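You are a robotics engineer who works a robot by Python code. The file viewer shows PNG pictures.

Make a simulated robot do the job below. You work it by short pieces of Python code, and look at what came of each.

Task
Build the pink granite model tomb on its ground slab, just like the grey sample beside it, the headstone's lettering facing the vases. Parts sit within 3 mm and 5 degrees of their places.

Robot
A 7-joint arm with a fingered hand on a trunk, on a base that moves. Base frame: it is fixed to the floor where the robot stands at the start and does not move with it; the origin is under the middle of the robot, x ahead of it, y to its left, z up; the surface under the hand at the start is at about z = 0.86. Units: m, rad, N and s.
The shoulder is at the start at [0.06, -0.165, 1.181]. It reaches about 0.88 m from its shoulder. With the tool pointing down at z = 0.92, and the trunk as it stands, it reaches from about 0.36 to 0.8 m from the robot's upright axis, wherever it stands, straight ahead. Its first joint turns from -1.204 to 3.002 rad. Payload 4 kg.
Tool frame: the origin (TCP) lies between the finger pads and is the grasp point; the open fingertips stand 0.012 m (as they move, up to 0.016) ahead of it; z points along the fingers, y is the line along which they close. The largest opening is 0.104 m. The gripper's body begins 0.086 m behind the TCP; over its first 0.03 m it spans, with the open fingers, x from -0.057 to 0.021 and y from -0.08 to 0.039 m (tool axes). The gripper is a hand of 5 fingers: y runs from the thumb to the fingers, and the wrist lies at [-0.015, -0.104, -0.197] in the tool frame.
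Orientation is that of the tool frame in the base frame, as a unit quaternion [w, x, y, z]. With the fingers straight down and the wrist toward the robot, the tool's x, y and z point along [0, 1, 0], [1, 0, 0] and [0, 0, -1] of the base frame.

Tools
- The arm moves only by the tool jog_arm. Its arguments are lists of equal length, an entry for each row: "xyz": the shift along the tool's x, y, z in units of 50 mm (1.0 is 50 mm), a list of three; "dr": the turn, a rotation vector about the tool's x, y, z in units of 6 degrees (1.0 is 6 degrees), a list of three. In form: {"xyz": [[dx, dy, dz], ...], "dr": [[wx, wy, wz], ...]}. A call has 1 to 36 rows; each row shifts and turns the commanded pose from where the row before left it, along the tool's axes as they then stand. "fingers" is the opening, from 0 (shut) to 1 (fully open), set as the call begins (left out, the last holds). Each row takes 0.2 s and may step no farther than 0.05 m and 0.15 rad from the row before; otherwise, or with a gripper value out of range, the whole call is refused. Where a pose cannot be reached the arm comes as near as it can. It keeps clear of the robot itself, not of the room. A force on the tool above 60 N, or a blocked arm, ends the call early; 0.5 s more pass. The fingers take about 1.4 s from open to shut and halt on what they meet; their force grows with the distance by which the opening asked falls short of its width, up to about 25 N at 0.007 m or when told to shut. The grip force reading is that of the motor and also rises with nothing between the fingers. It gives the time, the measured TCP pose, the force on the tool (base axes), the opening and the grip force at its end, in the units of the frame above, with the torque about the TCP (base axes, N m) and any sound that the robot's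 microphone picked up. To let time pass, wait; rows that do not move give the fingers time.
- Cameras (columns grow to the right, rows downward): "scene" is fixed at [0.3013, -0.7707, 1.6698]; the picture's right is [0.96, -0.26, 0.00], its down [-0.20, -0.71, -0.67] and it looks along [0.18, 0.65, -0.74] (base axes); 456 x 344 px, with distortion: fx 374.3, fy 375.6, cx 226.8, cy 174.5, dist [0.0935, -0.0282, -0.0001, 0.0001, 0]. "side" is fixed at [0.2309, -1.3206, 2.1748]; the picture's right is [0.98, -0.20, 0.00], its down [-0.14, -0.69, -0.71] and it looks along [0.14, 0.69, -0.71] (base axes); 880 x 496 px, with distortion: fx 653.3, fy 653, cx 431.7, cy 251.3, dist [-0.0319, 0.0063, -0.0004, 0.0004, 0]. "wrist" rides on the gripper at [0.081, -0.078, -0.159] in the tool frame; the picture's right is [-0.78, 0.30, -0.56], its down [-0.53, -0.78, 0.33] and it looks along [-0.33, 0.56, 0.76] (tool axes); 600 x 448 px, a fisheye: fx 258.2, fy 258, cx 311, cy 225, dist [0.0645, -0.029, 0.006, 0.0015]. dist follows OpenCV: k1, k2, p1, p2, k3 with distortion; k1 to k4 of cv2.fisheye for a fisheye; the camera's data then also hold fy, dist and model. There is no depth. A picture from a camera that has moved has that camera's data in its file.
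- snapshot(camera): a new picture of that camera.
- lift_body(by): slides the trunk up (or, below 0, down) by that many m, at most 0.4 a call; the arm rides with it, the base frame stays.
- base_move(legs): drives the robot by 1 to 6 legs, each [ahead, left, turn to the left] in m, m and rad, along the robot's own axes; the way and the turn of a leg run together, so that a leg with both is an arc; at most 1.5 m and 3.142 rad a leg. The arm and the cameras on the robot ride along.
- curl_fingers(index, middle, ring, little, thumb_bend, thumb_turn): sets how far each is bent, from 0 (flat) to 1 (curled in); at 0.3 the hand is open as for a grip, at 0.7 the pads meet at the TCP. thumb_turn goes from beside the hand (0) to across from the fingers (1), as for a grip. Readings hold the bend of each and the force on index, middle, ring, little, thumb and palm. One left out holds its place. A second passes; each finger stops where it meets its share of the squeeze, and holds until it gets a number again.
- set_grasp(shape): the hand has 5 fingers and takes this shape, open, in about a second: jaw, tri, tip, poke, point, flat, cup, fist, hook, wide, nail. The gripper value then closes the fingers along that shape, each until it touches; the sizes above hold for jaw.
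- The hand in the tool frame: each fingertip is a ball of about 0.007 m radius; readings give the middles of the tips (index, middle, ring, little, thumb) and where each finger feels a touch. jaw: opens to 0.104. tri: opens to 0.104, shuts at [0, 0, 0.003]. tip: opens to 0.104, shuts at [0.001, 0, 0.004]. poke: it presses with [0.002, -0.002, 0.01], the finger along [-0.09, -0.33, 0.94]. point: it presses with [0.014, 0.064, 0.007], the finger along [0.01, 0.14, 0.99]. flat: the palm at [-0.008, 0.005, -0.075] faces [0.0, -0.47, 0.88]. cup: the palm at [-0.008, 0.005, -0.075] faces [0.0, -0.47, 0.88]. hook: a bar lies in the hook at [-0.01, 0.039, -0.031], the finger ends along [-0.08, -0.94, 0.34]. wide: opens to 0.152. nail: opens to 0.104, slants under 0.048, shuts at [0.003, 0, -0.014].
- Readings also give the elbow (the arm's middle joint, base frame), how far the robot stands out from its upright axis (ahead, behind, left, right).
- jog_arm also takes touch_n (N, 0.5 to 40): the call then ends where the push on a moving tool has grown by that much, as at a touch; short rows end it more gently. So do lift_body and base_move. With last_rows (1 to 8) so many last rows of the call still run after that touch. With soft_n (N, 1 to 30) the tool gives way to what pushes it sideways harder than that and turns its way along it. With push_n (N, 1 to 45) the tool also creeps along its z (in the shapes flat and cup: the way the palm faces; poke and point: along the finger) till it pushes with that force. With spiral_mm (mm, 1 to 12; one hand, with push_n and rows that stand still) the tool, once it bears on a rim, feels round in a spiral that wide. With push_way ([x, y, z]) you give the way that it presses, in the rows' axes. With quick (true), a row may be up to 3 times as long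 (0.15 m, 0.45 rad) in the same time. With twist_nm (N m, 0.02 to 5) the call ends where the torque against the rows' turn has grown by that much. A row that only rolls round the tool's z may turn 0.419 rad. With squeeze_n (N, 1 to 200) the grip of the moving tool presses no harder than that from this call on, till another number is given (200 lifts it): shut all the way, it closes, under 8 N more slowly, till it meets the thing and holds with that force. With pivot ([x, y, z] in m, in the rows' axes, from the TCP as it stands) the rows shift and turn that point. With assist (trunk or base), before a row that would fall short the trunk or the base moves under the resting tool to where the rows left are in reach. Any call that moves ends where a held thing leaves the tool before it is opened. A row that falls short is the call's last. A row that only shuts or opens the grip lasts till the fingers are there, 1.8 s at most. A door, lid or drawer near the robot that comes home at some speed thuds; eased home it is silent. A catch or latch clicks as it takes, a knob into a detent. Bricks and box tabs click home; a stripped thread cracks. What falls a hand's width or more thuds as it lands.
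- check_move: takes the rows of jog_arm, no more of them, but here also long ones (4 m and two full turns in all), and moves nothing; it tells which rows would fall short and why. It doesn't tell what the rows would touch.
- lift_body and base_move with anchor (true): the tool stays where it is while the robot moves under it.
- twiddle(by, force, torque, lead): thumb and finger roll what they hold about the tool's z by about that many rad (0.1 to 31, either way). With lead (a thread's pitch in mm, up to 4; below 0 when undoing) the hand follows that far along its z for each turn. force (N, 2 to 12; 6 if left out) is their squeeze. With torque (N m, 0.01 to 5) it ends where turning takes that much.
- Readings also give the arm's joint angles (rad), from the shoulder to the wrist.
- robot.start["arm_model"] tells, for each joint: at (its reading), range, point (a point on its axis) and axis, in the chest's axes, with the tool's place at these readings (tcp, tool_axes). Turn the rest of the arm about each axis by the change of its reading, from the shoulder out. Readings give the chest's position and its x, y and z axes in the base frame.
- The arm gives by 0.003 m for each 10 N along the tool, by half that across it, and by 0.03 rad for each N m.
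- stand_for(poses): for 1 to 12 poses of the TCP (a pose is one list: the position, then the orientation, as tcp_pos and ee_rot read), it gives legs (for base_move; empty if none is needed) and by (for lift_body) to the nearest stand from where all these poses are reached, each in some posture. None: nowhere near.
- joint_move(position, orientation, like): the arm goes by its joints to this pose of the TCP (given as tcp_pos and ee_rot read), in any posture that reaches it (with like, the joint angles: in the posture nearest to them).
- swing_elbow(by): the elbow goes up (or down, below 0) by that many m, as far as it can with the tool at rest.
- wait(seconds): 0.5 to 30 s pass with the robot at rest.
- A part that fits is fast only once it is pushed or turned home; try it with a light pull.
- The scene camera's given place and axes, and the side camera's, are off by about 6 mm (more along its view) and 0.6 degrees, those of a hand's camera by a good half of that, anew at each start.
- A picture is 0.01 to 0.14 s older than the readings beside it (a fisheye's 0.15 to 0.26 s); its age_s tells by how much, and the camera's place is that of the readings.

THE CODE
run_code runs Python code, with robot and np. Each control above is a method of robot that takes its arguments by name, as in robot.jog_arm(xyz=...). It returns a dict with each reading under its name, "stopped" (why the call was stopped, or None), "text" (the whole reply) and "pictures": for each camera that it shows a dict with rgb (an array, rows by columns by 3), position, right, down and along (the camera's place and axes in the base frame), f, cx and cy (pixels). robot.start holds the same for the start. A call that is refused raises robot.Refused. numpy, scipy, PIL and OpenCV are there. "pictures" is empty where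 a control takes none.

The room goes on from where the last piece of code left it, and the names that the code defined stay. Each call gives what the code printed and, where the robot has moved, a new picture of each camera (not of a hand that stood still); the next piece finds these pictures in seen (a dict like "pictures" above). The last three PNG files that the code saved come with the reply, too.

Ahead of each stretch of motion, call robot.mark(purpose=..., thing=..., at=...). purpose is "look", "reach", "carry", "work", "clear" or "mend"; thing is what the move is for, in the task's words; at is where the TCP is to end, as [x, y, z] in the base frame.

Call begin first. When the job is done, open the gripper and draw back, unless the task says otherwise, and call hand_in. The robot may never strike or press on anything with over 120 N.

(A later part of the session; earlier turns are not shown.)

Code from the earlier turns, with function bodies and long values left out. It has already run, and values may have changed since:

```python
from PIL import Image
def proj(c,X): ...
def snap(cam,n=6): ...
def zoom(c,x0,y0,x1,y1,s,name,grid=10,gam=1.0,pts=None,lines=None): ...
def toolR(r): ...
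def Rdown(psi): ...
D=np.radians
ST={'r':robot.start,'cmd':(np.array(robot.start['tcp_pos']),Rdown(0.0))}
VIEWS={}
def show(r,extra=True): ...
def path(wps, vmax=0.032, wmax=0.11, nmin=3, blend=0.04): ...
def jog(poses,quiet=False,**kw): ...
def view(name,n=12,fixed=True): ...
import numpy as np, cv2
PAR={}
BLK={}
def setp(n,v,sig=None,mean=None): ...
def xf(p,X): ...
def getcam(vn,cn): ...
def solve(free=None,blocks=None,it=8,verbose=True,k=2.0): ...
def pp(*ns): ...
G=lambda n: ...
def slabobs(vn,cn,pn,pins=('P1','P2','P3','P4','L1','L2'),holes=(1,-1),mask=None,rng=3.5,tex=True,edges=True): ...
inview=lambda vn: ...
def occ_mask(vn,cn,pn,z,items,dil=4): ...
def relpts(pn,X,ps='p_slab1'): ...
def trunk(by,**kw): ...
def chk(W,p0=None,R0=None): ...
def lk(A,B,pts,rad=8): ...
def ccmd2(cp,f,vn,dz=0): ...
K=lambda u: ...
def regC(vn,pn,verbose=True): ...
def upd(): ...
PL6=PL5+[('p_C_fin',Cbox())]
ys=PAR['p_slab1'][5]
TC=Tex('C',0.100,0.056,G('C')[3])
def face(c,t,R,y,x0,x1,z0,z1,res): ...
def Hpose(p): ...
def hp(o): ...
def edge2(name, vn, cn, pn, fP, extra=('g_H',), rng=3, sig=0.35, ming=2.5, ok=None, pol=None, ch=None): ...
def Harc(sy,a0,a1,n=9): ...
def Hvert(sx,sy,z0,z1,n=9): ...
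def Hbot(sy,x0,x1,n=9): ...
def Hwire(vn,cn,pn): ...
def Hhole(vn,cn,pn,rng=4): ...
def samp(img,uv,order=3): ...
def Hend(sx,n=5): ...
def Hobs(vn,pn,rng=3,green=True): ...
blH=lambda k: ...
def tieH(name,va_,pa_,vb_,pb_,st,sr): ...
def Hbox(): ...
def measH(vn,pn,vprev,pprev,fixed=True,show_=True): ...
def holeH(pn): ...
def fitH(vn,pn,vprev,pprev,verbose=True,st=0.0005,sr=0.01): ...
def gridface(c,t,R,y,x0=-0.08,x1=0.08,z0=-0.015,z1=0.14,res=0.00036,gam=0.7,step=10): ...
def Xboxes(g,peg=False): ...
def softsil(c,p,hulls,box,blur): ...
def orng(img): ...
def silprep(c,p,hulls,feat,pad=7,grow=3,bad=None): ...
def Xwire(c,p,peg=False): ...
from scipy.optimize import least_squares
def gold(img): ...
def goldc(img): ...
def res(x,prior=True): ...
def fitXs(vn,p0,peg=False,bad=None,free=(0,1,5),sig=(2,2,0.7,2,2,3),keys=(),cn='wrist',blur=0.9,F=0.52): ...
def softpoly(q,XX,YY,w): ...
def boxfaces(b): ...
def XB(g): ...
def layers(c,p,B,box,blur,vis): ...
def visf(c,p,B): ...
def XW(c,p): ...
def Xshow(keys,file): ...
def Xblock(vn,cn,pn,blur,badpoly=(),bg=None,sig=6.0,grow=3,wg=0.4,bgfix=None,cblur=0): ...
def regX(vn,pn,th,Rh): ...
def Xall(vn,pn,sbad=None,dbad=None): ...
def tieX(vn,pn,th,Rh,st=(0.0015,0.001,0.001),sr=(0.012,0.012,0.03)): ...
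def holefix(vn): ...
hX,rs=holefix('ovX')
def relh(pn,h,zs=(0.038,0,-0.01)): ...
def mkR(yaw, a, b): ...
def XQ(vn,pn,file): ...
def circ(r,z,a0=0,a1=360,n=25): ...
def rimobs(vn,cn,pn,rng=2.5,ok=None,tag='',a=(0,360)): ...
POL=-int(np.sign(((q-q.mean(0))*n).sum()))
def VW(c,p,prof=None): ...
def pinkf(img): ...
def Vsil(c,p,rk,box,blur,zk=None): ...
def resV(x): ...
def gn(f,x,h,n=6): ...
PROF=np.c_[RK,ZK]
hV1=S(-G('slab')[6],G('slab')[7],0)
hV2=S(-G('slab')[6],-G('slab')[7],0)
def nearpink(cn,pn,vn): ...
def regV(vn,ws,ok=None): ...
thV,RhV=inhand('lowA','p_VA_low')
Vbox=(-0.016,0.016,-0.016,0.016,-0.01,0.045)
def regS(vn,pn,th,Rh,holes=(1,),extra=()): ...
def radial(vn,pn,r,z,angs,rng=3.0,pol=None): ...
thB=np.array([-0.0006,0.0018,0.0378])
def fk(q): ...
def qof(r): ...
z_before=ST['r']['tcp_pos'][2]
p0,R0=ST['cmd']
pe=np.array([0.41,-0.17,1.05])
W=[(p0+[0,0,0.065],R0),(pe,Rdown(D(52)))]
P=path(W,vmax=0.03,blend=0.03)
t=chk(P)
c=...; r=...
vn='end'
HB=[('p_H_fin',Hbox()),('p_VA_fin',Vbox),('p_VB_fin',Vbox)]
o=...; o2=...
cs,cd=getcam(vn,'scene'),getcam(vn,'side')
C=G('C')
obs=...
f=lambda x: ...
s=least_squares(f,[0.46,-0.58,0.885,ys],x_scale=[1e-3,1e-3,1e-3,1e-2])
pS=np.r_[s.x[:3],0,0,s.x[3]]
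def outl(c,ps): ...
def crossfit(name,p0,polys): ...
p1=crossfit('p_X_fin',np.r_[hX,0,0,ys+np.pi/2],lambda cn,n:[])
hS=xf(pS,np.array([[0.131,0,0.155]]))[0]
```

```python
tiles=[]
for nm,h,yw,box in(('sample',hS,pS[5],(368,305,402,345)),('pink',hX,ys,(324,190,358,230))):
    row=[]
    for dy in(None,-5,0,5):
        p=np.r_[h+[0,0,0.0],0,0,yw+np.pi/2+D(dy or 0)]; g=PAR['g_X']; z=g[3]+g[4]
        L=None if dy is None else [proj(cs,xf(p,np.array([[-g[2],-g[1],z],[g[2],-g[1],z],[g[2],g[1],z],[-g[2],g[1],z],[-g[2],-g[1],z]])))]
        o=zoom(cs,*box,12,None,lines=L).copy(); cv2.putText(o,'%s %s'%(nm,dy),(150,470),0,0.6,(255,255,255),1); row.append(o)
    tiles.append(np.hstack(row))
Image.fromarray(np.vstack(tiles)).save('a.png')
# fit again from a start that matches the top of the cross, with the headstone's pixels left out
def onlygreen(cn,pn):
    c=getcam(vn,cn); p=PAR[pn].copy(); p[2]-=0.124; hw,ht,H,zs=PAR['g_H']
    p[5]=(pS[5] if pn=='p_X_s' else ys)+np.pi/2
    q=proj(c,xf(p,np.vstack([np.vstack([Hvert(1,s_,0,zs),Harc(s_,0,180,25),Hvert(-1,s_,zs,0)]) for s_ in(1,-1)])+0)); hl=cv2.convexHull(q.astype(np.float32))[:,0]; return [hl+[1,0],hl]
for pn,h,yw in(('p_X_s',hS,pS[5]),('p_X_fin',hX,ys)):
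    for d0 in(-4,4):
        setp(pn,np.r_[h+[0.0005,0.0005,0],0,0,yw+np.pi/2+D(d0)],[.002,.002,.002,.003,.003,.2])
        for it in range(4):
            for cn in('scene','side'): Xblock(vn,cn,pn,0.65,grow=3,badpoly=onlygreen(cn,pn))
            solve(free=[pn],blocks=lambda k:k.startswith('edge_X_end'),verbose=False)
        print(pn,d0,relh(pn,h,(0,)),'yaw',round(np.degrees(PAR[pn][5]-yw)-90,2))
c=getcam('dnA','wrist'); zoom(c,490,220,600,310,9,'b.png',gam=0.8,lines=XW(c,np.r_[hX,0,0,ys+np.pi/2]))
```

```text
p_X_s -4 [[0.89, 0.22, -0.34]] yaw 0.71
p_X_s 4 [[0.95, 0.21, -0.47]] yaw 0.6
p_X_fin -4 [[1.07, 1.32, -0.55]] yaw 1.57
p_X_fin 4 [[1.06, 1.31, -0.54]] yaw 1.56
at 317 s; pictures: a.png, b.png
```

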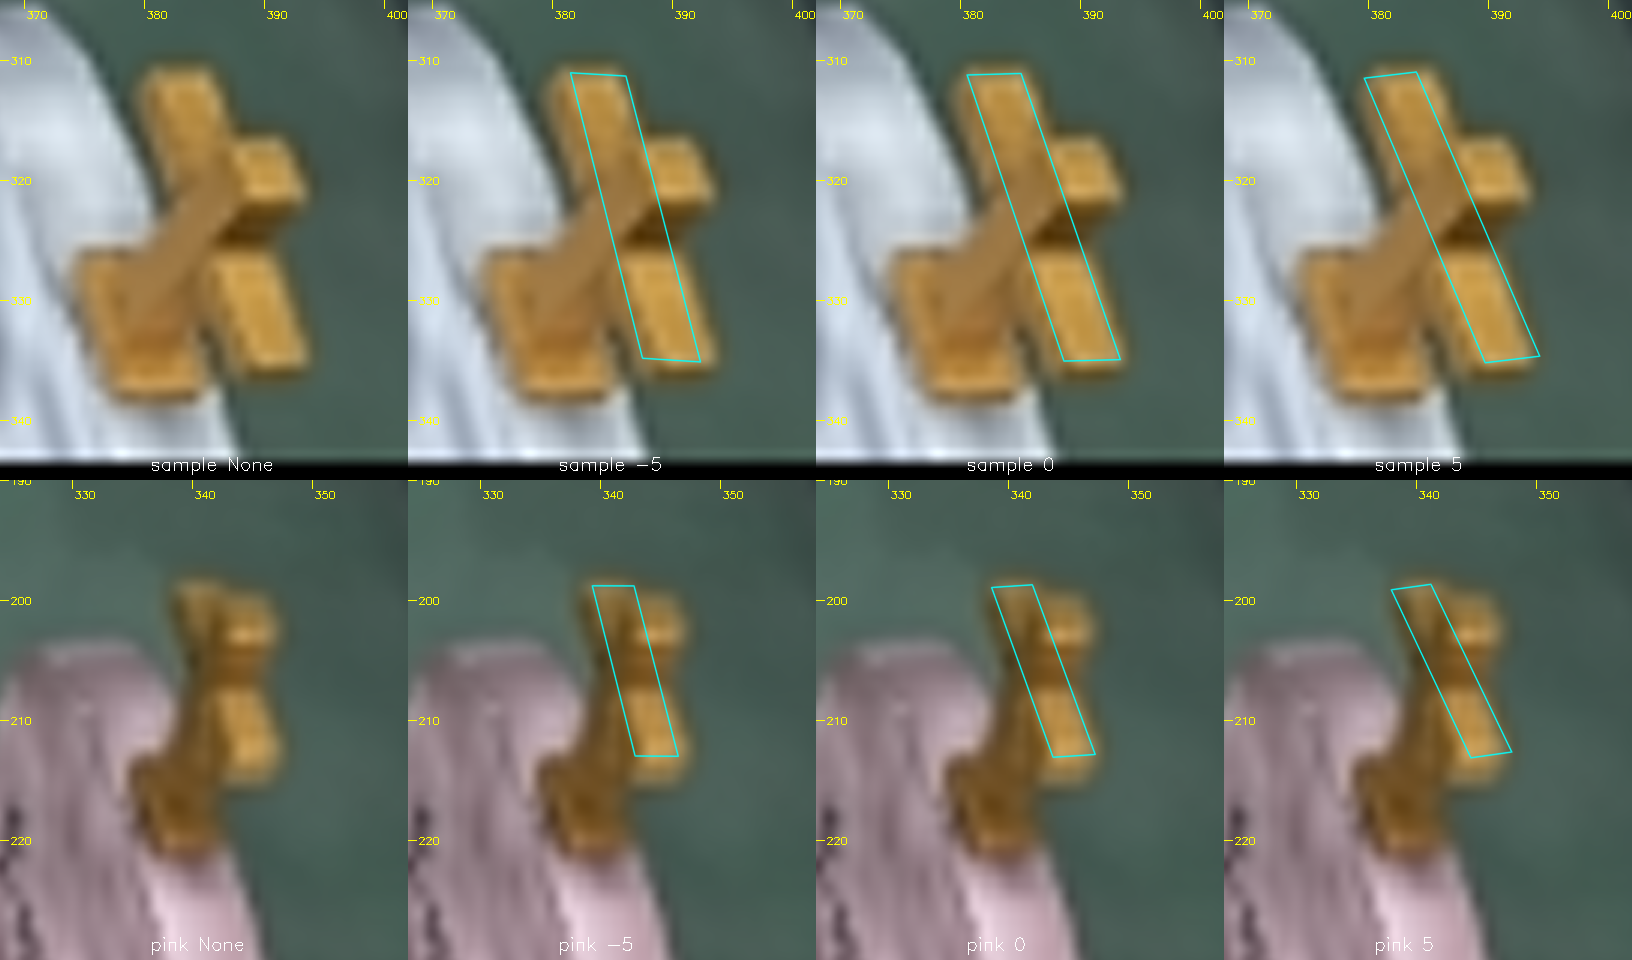

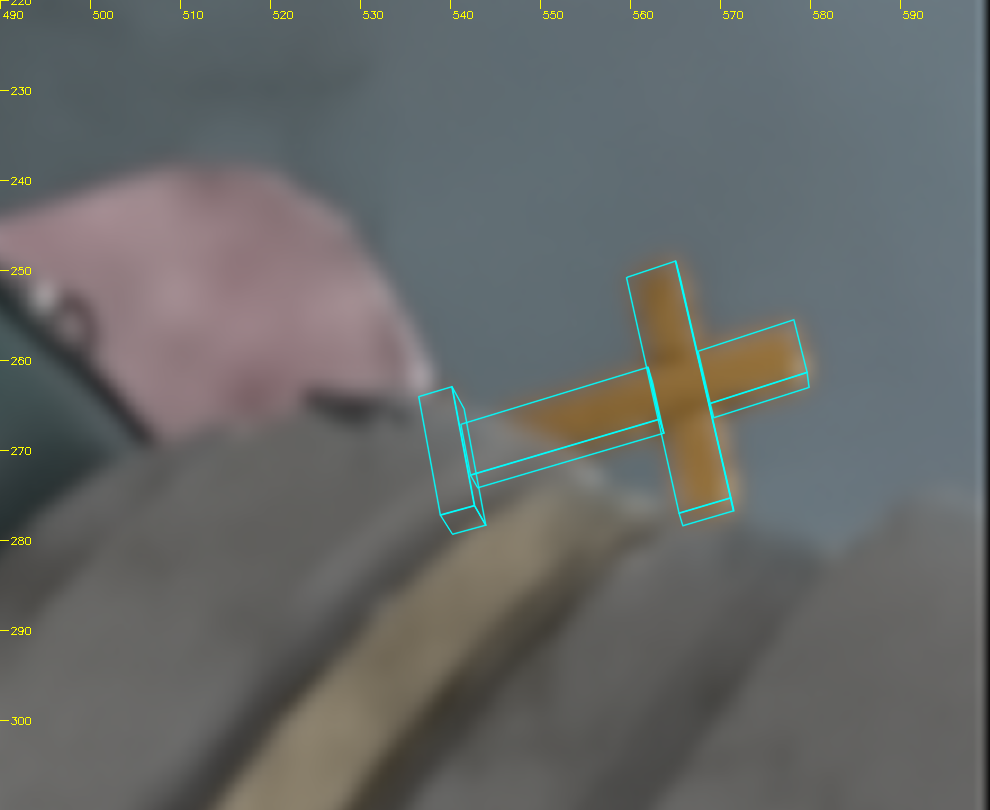

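Request:
hand_in()

```text
Handed in.
```

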